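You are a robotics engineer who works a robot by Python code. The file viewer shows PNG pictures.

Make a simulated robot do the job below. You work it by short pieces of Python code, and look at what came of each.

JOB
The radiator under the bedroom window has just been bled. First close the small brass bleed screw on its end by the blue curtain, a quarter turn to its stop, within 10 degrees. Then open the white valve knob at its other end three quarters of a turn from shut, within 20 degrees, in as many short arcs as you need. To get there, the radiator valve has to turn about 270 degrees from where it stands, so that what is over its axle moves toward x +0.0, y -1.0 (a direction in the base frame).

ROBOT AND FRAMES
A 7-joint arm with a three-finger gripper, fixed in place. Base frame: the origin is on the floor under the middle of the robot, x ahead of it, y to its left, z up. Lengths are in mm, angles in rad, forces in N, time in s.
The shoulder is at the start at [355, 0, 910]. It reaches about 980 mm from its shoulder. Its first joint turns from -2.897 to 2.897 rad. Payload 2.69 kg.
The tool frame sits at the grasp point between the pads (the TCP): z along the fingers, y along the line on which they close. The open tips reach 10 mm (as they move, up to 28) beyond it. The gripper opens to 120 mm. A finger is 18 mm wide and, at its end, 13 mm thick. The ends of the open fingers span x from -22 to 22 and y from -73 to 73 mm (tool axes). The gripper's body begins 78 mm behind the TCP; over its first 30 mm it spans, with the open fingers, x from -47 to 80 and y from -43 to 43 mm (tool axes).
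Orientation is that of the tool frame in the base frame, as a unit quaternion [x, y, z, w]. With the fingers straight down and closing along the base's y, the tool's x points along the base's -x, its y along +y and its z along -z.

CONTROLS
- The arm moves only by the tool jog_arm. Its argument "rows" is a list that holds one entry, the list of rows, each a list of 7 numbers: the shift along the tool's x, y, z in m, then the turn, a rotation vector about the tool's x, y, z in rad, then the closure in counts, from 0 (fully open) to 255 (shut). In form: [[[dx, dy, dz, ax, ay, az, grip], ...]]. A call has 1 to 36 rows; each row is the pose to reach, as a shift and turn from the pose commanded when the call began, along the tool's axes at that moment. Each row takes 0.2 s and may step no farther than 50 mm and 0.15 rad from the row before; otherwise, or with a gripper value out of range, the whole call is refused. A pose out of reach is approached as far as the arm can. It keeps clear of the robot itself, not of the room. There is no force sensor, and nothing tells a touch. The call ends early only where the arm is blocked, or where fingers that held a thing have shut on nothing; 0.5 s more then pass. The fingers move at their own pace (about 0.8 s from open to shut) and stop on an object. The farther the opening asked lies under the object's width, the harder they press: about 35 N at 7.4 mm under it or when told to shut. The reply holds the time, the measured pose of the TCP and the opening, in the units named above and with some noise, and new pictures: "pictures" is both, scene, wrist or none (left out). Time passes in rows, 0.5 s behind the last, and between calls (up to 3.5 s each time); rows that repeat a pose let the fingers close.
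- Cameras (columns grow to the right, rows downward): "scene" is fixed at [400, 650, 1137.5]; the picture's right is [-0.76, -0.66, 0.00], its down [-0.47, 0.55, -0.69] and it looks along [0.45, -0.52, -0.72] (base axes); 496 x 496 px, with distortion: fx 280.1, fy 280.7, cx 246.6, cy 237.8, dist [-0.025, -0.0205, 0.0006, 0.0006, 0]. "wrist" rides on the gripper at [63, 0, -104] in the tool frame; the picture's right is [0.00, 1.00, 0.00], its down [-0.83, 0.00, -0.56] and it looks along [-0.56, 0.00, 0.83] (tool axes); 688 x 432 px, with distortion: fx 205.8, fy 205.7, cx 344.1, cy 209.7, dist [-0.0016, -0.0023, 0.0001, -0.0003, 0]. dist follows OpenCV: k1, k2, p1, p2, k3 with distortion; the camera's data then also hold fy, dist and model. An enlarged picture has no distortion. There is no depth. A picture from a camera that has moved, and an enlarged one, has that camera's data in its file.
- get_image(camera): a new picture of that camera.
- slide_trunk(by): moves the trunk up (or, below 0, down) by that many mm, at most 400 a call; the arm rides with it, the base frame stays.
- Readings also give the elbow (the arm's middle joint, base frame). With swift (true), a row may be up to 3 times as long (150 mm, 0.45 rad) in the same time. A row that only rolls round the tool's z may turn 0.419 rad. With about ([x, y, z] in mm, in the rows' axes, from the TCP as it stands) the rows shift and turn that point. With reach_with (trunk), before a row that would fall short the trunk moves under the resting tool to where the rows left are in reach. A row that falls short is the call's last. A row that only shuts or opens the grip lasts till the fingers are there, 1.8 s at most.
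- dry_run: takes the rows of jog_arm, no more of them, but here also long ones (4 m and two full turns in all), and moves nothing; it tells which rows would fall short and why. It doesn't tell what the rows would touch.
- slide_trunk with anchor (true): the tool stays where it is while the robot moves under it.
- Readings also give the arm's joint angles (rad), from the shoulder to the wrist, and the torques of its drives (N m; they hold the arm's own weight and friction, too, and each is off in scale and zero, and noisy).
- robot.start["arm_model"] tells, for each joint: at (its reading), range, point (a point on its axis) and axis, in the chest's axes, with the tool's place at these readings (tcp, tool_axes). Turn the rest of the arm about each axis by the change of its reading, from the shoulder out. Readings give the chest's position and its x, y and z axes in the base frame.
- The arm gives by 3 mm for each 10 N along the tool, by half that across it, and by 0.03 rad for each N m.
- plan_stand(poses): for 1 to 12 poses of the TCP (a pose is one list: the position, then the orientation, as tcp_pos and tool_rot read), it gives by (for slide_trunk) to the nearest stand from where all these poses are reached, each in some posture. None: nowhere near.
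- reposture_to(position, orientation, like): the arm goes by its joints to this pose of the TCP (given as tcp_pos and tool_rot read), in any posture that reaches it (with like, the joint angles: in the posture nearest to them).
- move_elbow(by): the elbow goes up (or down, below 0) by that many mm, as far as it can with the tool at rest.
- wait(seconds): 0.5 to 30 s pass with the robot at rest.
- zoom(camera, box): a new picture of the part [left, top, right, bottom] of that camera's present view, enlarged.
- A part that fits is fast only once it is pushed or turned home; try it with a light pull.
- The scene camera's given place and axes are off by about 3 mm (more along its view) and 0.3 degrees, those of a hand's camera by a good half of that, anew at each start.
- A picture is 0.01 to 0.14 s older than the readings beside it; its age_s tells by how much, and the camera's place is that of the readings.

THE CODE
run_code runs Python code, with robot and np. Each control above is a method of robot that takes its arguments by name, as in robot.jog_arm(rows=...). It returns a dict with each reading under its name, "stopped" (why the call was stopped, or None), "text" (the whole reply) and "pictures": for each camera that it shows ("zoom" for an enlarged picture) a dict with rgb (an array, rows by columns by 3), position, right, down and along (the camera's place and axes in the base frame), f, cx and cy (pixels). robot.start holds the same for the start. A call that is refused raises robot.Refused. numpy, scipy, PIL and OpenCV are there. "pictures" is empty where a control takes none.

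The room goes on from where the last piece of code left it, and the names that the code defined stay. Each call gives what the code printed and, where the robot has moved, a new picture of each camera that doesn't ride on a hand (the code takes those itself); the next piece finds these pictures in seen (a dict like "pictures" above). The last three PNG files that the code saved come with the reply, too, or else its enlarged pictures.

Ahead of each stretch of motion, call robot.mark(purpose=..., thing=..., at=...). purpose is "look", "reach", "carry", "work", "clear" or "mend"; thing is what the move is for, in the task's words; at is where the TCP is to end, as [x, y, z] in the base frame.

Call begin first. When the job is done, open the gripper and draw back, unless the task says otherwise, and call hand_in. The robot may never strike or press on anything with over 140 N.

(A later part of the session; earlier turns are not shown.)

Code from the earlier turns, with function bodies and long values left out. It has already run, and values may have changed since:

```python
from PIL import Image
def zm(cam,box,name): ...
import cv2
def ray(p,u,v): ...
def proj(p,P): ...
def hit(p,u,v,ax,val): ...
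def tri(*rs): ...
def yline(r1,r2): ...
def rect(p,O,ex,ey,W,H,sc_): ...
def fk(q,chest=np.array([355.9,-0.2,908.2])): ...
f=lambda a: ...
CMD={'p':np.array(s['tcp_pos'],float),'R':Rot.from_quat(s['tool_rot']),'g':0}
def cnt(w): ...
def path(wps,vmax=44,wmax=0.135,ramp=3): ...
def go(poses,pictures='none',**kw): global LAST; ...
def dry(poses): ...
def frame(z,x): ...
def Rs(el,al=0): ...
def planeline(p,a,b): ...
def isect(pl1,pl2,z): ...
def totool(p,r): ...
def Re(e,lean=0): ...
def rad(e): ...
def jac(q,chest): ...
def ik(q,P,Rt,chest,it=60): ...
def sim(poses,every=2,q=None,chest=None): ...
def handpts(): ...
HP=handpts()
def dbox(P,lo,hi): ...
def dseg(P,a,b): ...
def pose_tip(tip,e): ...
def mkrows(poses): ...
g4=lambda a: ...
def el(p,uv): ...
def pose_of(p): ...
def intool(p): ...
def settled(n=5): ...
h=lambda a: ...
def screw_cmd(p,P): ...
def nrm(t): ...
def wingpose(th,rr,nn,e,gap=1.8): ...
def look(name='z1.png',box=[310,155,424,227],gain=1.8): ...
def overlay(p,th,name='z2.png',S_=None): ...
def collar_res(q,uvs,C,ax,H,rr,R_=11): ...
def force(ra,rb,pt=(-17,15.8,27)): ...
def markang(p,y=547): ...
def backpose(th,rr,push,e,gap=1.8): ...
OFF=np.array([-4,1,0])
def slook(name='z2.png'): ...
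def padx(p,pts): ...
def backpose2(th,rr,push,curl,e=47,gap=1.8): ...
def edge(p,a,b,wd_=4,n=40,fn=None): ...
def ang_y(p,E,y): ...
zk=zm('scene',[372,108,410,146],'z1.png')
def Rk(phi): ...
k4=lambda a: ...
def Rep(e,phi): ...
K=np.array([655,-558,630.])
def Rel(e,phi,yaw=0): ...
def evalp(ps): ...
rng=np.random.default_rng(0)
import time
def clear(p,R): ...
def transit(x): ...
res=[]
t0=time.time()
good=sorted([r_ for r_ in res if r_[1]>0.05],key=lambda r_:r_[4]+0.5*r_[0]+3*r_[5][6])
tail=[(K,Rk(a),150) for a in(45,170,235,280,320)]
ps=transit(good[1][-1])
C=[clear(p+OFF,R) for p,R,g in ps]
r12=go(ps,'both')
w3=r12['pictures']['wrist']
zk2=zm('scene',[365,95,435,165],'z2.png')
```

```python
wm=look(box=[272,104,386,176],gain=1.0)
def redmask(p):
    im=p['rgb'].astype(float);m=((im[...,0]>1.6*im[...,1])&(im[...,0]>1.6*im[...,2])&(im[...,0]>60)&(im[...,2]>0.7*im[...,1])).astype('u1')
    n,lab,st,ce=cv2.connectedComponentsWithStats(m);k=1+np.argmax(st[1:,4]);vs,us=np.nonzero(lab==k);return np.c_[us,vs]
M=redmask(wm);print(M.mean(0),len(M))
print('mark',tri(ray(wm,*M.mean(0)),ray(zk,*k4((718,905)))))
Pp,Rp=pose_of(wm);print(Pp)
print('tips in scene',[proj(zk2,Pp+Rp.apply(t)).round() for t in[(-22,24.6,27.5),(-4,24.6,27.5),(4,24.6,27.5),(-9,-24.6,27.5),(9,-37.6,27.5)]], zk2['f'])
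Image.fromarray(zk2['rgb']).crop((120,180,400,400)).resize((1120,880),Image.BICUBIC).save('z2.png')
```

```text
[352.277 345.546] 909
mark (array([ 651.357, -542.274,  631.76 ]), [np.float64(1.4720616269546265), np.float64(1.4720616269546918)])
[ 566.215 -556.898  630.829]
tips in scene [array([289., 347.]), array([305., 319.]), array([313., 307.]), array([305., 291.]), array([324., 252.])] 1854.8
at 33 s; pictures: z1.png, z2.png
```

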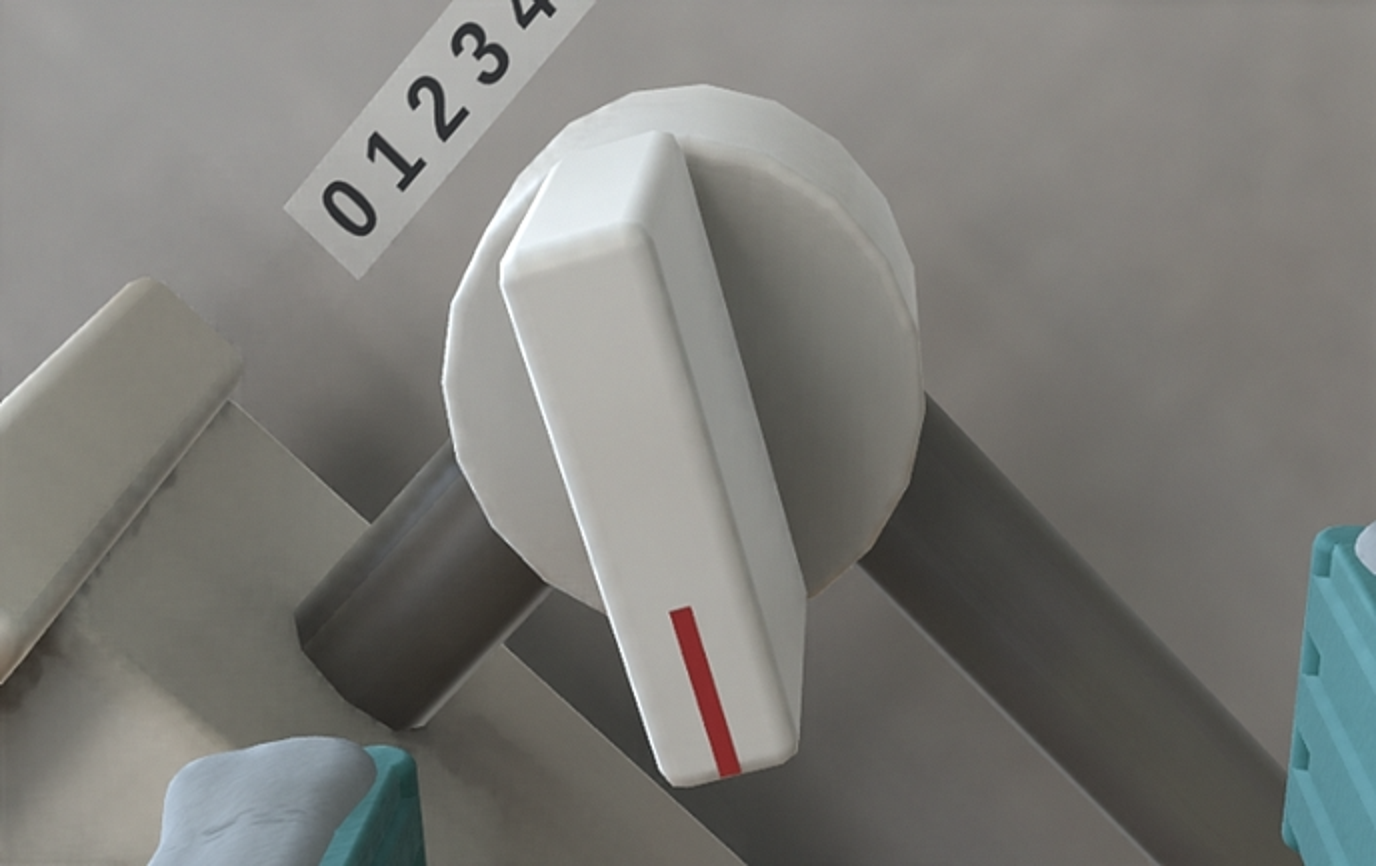

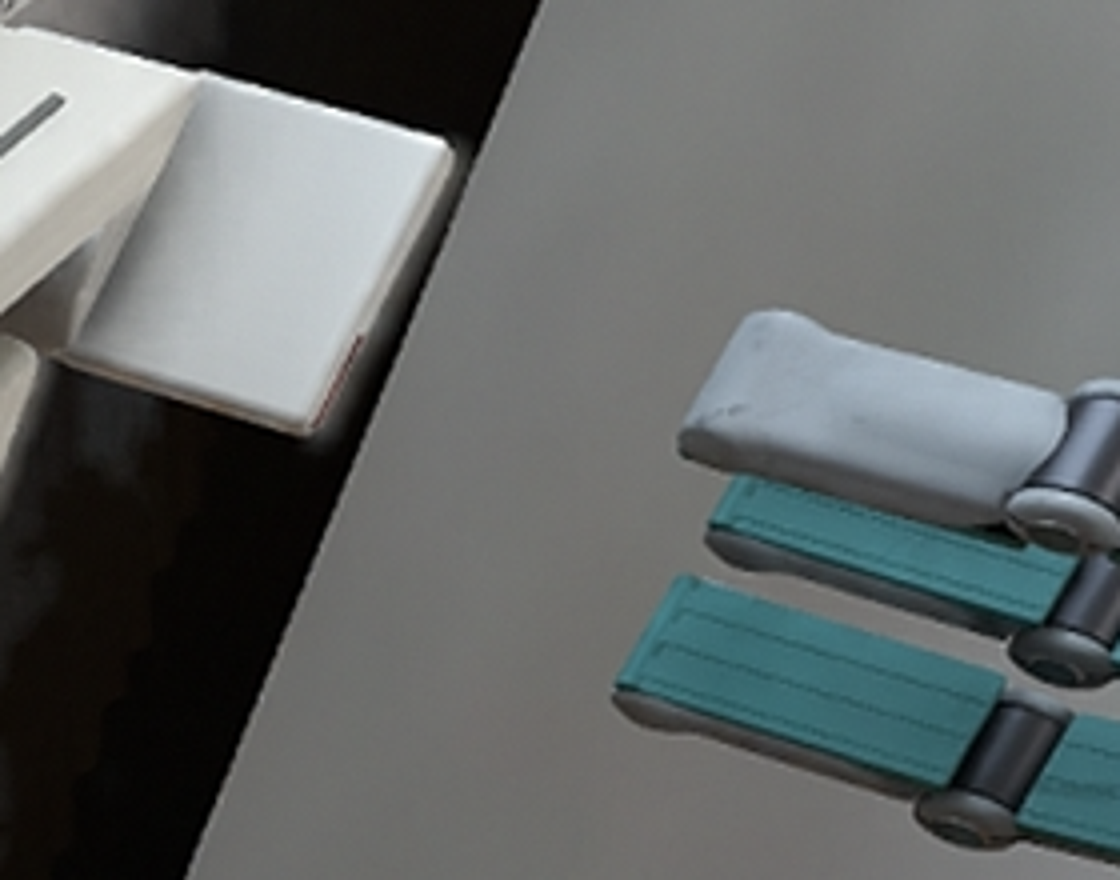

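```python
sb_=np.array([15.5,-5]);c4=lambda a:np.array([120+(a[0]+.5)/4-.5,180+(a[1]+.5)/4-.5])+sb_
Pm,e_=tri(ray(wm,*M.mean(0)),ray(zk2,*c4((338,382))));print(Pm,e_)
print('base corner',tri(ray(wm,*h((553,170))),ray(zk2,*c4((203,75)))),'front corner',tri(ray(wm,*h((502,272))),ray(zk2,*c4((450,143)))))
print('cap corner',tri(ray(w3,525/2,295/2),ray(zk2,*c4((195,75)))))
def ang_x(p,E,x):
    P=np.array([hit(p,u,v,0,x) for u,v in E]);e=np.linalg.svd(P-P.mean(0),full_matrices=False)[2][0];return np.degrees(np.arctan2(-e[1],e[2]))%180
for x in(Pm[0],651):
    P=np.array([hit(wm,*h(a),0,x+1) for a in[(497,276),(648,232),(800,755),(664,792)]]);print(P.mean(0),np.linalg.norm(np.diff(P,axis=0),axis=1))
print('angle',ang_x(wm,M,Pm[0]),ang_x(wm,edge(wm,h((508,315)),h((650,750))),Pm[0]))
```

```text
[ 644.445 -544.989  634.601] [np.float64(0.1283605249595819), np.float64(0.1283605249596017)]
base corner (array([ 681.15 , -557.267,  665.659]), [np.float64(0.047875244118119144), np.float64(0.04787524411816659)]) front corner (array([ 644.961, -557.241,  665.65 ]), [np.float64(0.2950624064283381), np.float64(0.2950624064285997)])
cap corner (array([ 668.86 , -500.124,  687.416]), [np.float64(0.31558404458517697), np.float64(0.315584044585317)])
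[ 645.445 -551.344  645.569] [11.075 39.57  11.162]
[ 652.    -549.534  644.503] [11.473 40.992 11.563]
angle 30.24119915069386 30.182142014972044
at 33 s; pictures: none, as the robot has not moved
```

```python
Kt,KC=screw_cmd(wm,[644.4,-551.3,645.6]);print(Kt,KC)
ps=path([(KC-[45,0,0],Rk(31),cnt(36)),(KC-[1,0,0],Rk(30.2),cnt(30))],vmax=20,wmax=0.12,ramp=2)
print(np.array([p[0] for p in ps]).round(1))
d=dry(ps+[(KC,Rk(a),200) for a in(120,210,260,303)])
robot.mark(purpose='reach',thing='white valve knob',at=[float(x) for x in ps[-1][0]])
r13=go(ps,'wrist');wn=look(box=[244,135,444,261],gain=1.2);zk3=zm('scene',[372,105,422,155],'z2.png')
```

```text
[  6.666 -14.785  78.098] [ 648.098 -552.259  645.168]
[[ 576.5 -556.5  633.9]
 [ 590.  -553.9  640.9]
 [ 604.8 -552.1  645.5]
 [ 621.7 -551.6  646.8]
 [ 638.6 -552.   645.9]
 [ 647.1 -552.3  645.2]]
every row is in reach
time_s: 34.4
tcp_pos: [647.9, -550.4, 645.0]
tool_rot: [0.683, -0.186, 0.681, -0.187]
gripper_width: 30.8
joint angles: [1.995, 1.59, 0.833, 1.417, -2.271, -0.916, -2.04]
joint torques: [1.29, -25.29, 8.87, -0.55, 0.85, -1.33, 0.02]
elbow: [217.2, -370.7, 876.6]
joints allow a turn about the tool's z of: [5.236, -1.222]
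trunk travel left (down, up): [-206.0, 380.0]
chest position: [355.4, -1.7, 909.7]
chest axes: [[1.0, 0.0, -0.0009], [0.0001, 1.0, 0.0011], [0.0009, -0.0011, 1.0]]
stopped None | err mm [ 0.802  1.859 -0.168] deg [0.388 0.135 0.12 ]
at 34 s; pictures: scene, z1.png, z2.png
```

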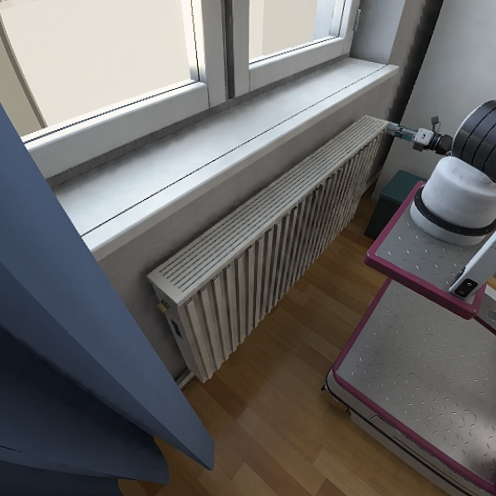

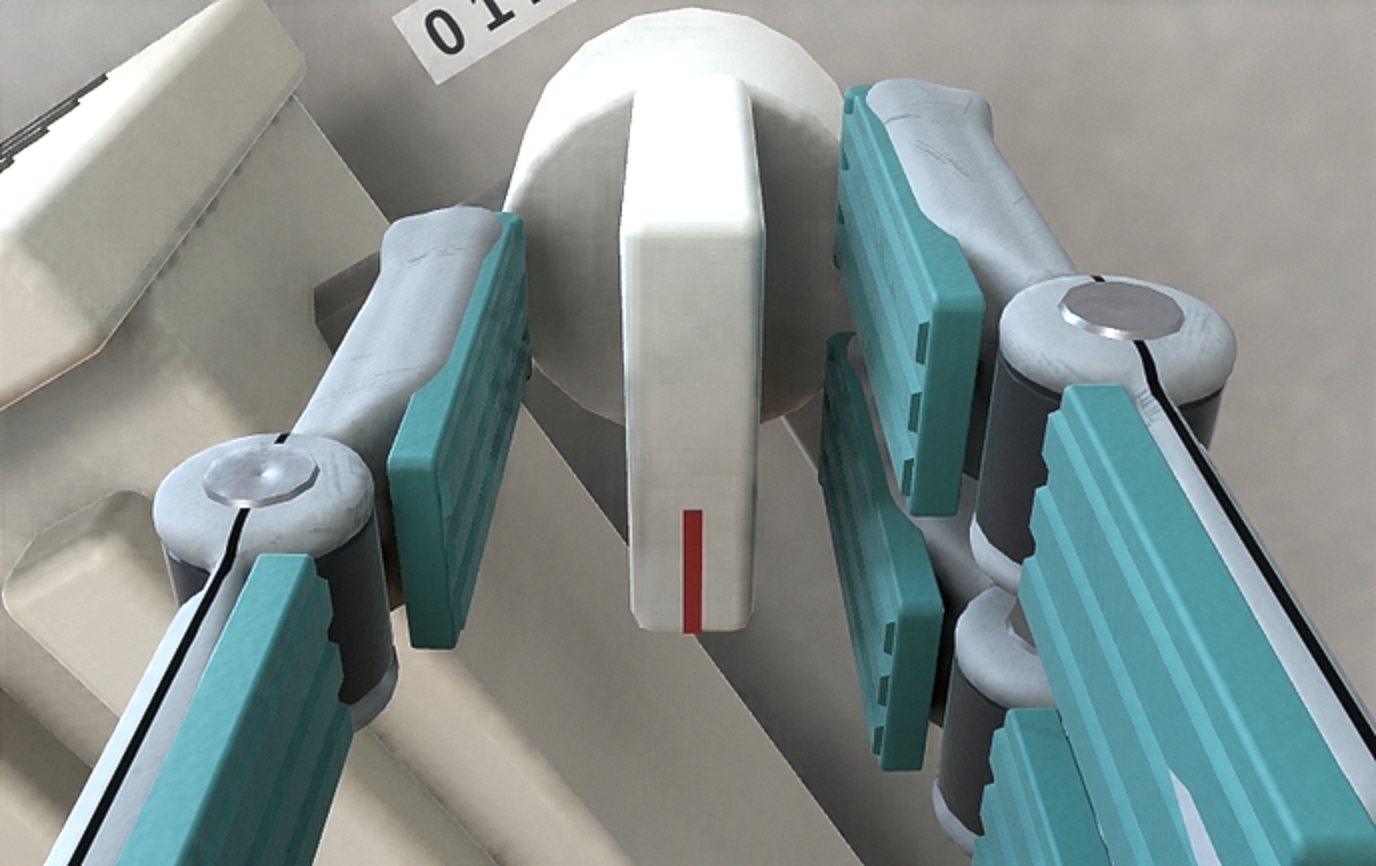

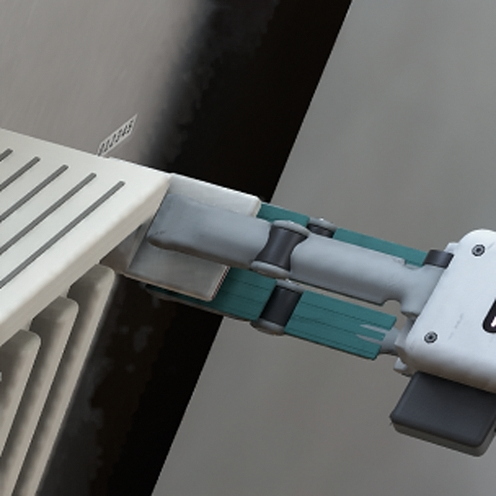

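```python
q=intool(wn);M2=redmask(wn)
print('two-view mark',tri(ray(wm,*M.mean(0)),ray(wn,*M2.mean(0))),pose_of(wn)[0])
for z in(-5,-3,-1,1):
    P=np.array([hit(q,*h(a),2,z) for a in[(619,236),(767,236),(753,636),(633,636)]]);print(z,P.mean(0),np.linalg.norm(np.diff(P,axis=0),axis=1))
print('angle',ang_x(wn,M2,644))
```

```text
two-view mark (array([ 647.716, -544.115,  633.99 ]), [np.float64(0.0915435615196251), np.float64(0.09154356151946547)]) [ 645.554 -550.195  646.953]
-5 [ 2.842  1.323 -5.   ] [10.947 37.779 10.66 ]
-3 [ 1.623  1.338 -3.   ] [11.169 38.548 10.877]
-1 [ 0.404  1.354 -1.   ] [11.392 39.317 11.094]
1 [-0.815  1.37   1.   ] [11.615 40.085 11.311]
angle 30.1350108091198
at 34 s; pictures: none, as the robot has not moved
```

```python
KG=CMD['p']+CMD['R'].apply([0,1.3,0])
robot.mark(purpose='reach',thing='white valve knob',at=[float(x) for x in KG])
r14=go([(KG,Rk(30),225),(KG,Rk(30),255)])
if 6<r14['gripper_width']<14:
    n=19;v=np.array([min(1,(i+1)/4,(n-i)/4) for i in range(n)]);u=np.cumsum(v)/v.sum()
    poses=[(KG,Rk(30+270.5*a),255) for a in u]
    d=dry(poses)
    if 'every row' in d['text']:
        robot.mark(purpose='work',thing='white valve knob',at=[float(x) for x in KG])
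        r15=go(poses,'wrist');wo=look(box=[244,135,444,261],gain=1.2);zk3=zm('scene',[372,105,422,155],'z2.png')
        M3=redmask(wo);print('angle',ang_x(wo,M3,646),hit(wo,*M3.mean(0),0,646))
```

```text
time_s: 35.1
tcp_pos: [647.2, -552.1, 644.7]
tool_rot: [0.683, -0.183, 0.683, -0.185]
gripper_width: 11.4
joint angles: [1.993, 1.595, 0.833, 1.408, -2.272, -0.92, -2.044]
joint torques: [0.73, -25.08, 9.16, -0.52, 0.75, -1.83, 0.1]
elbow: [220.8, -364.8, 876.0]
joints allow a turn about the tool's z of: [5.236, -1.222]
trunk travel left (down, up): [-206.0, 380.0]
chest position: [355.4, -1.7, 909.7]
chest axes: [[1.0, 0.0, -0.0009], [0.0, 1.0, 0.0011], [0.0009, -0.0011, 1.0]]
stopped None | err mm [0.102 1.282 0.186] deg [ 0.155 -0.042  0.156]
every row is in reach
time_s: 39.3
tcp_pos: [646.4, -551.2, 645.2]
tool_rot: [0.616, 0.35, 0.614, 0.348]
gripper_width: 11.4
joint angles: [1.695, 1.389, 0.337, 1.417, -1.749, -1.281, 2.492]
joint torques: [3.23, -28.43, 4.64, -5.02, 1.65, -2.08, 0.06]
elbow: [317.8, -391.0, 944.7]
joints allow a turn about the tool's z of: [0.524, -5.934]
trunk travel left (down, up): [-206.0, 380.0]
chest position: [356.6, -0.6, 908.5]
chest axes: [[1.0, 0.0, -0.0011], [0.0, 1.0, 0.0011], [0.0011, -0.0011, 1.0]]
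stopped None | err mm [-0.698  2.182  0.686] deg [0.352 0.221 0.06 ]
angle 121.54023541716717 [ 646.    -560.894  637.539]
at 39 s; pictures: scene, z1.png, z2.png
```

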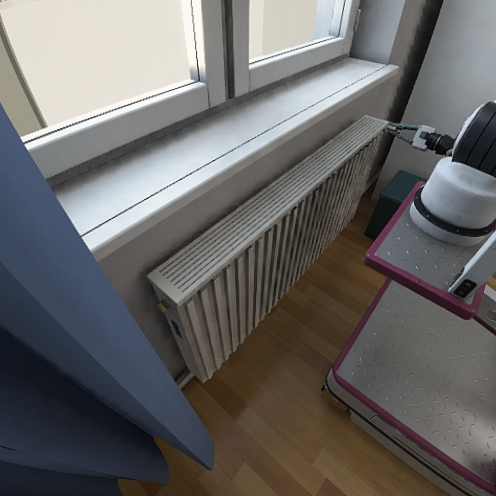

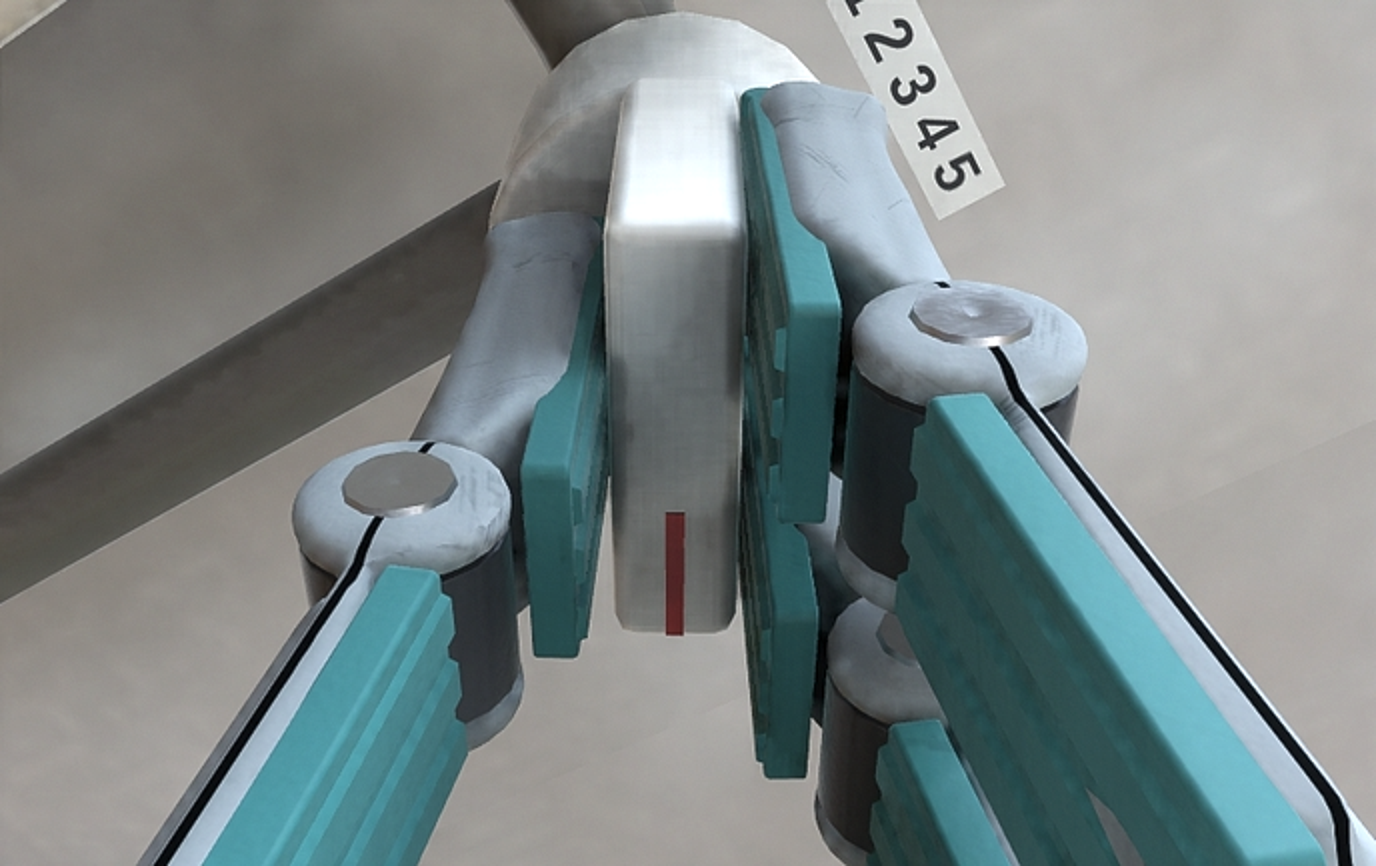

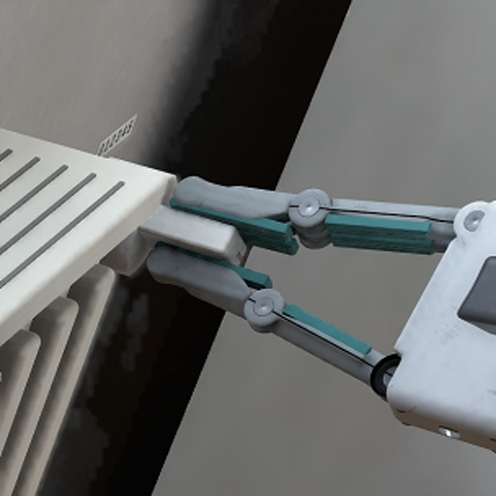

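```python
Rf=CMD['R']
poses=[(KG-[d,0,0],Rf,g) for d,g in[(0,cnt(34)),(10,cnt(36)),(30,cnt(40)),(58,cnt(65)),(86,cnt(95)),(106,0),(116,0)]]
d=dry(poses)
robot.mark(purpose='clear',thing='white valve knob',at=[float(x) for x in poses[-1][0]])
r16=go(poses,'both');w4=r16['pictures']['wrist']
u0,v0=proj(w4,[646,-551,645]);wp=look(box=[int(u0-80),int(v0-55),int(u0+80),int(v0+46)],gain=1.1)
M4=redmask(wp);print('angle',ang_x(wp,M4,646),hit(wp,*M4.mean(0),0,646))
zf=zm('scene',[140,285,200,345],'z2.png')
```

```text
every row is in reach
time_s: 41.4
tcp_pos: [530.6, -552.9, 646.7]
tool_rot: [0.615, 0.352, 0.613, 0.348]
gripper_width: 119.9
joint angles: [1.852, 1.374, 0.258, 1.407, -1.885, -1.422, 2.524]
joint torques: [0.87, -27.16, 3.68, -3.6, 0.83, -1.42, 0.05]
elbow: [255.0, -378.3, 947.2]
joints allow a turn about the tool's z of: [0.524, -5.934]
trunk travel left (down, up): [-206.0, 380.0]
chest position: [356.5, -0.6, 908.1]
chest axes: [[1.0, 0.0, -0.0008], [0.0, 1.0, 0.0011], [0.0008, -0.0011, 1.0]]
stopped None | err mm [-0.498  0.482  2.186] deg [0.131 0.302 0.201]
angle 120.65673352922198 [ 646.    -561.025  637.204]
at 41 s; pictures: scene, z1.png, z2.png
```

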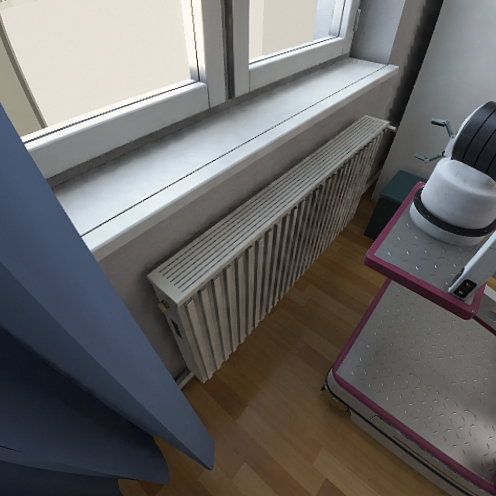

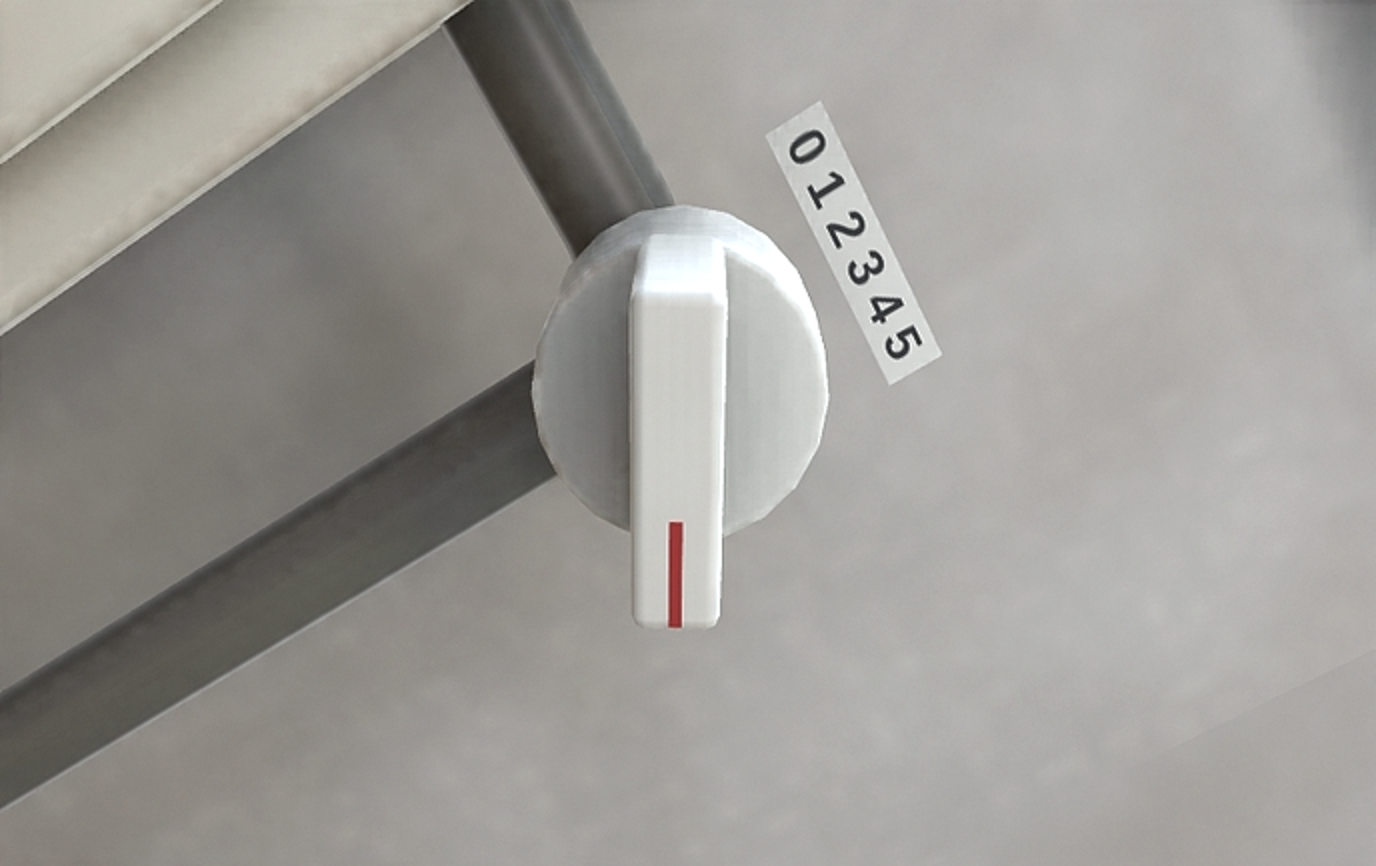

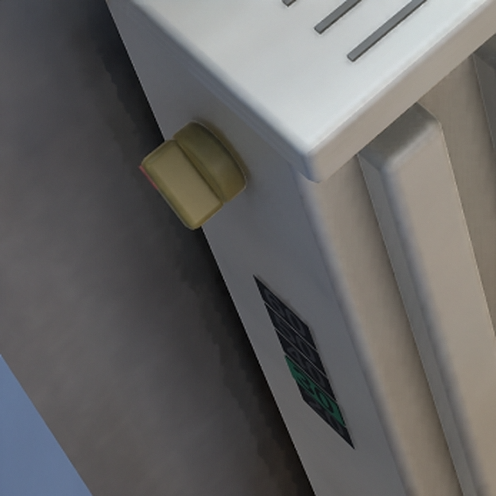

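Request:
hand_in()

```text
Handed in.
```

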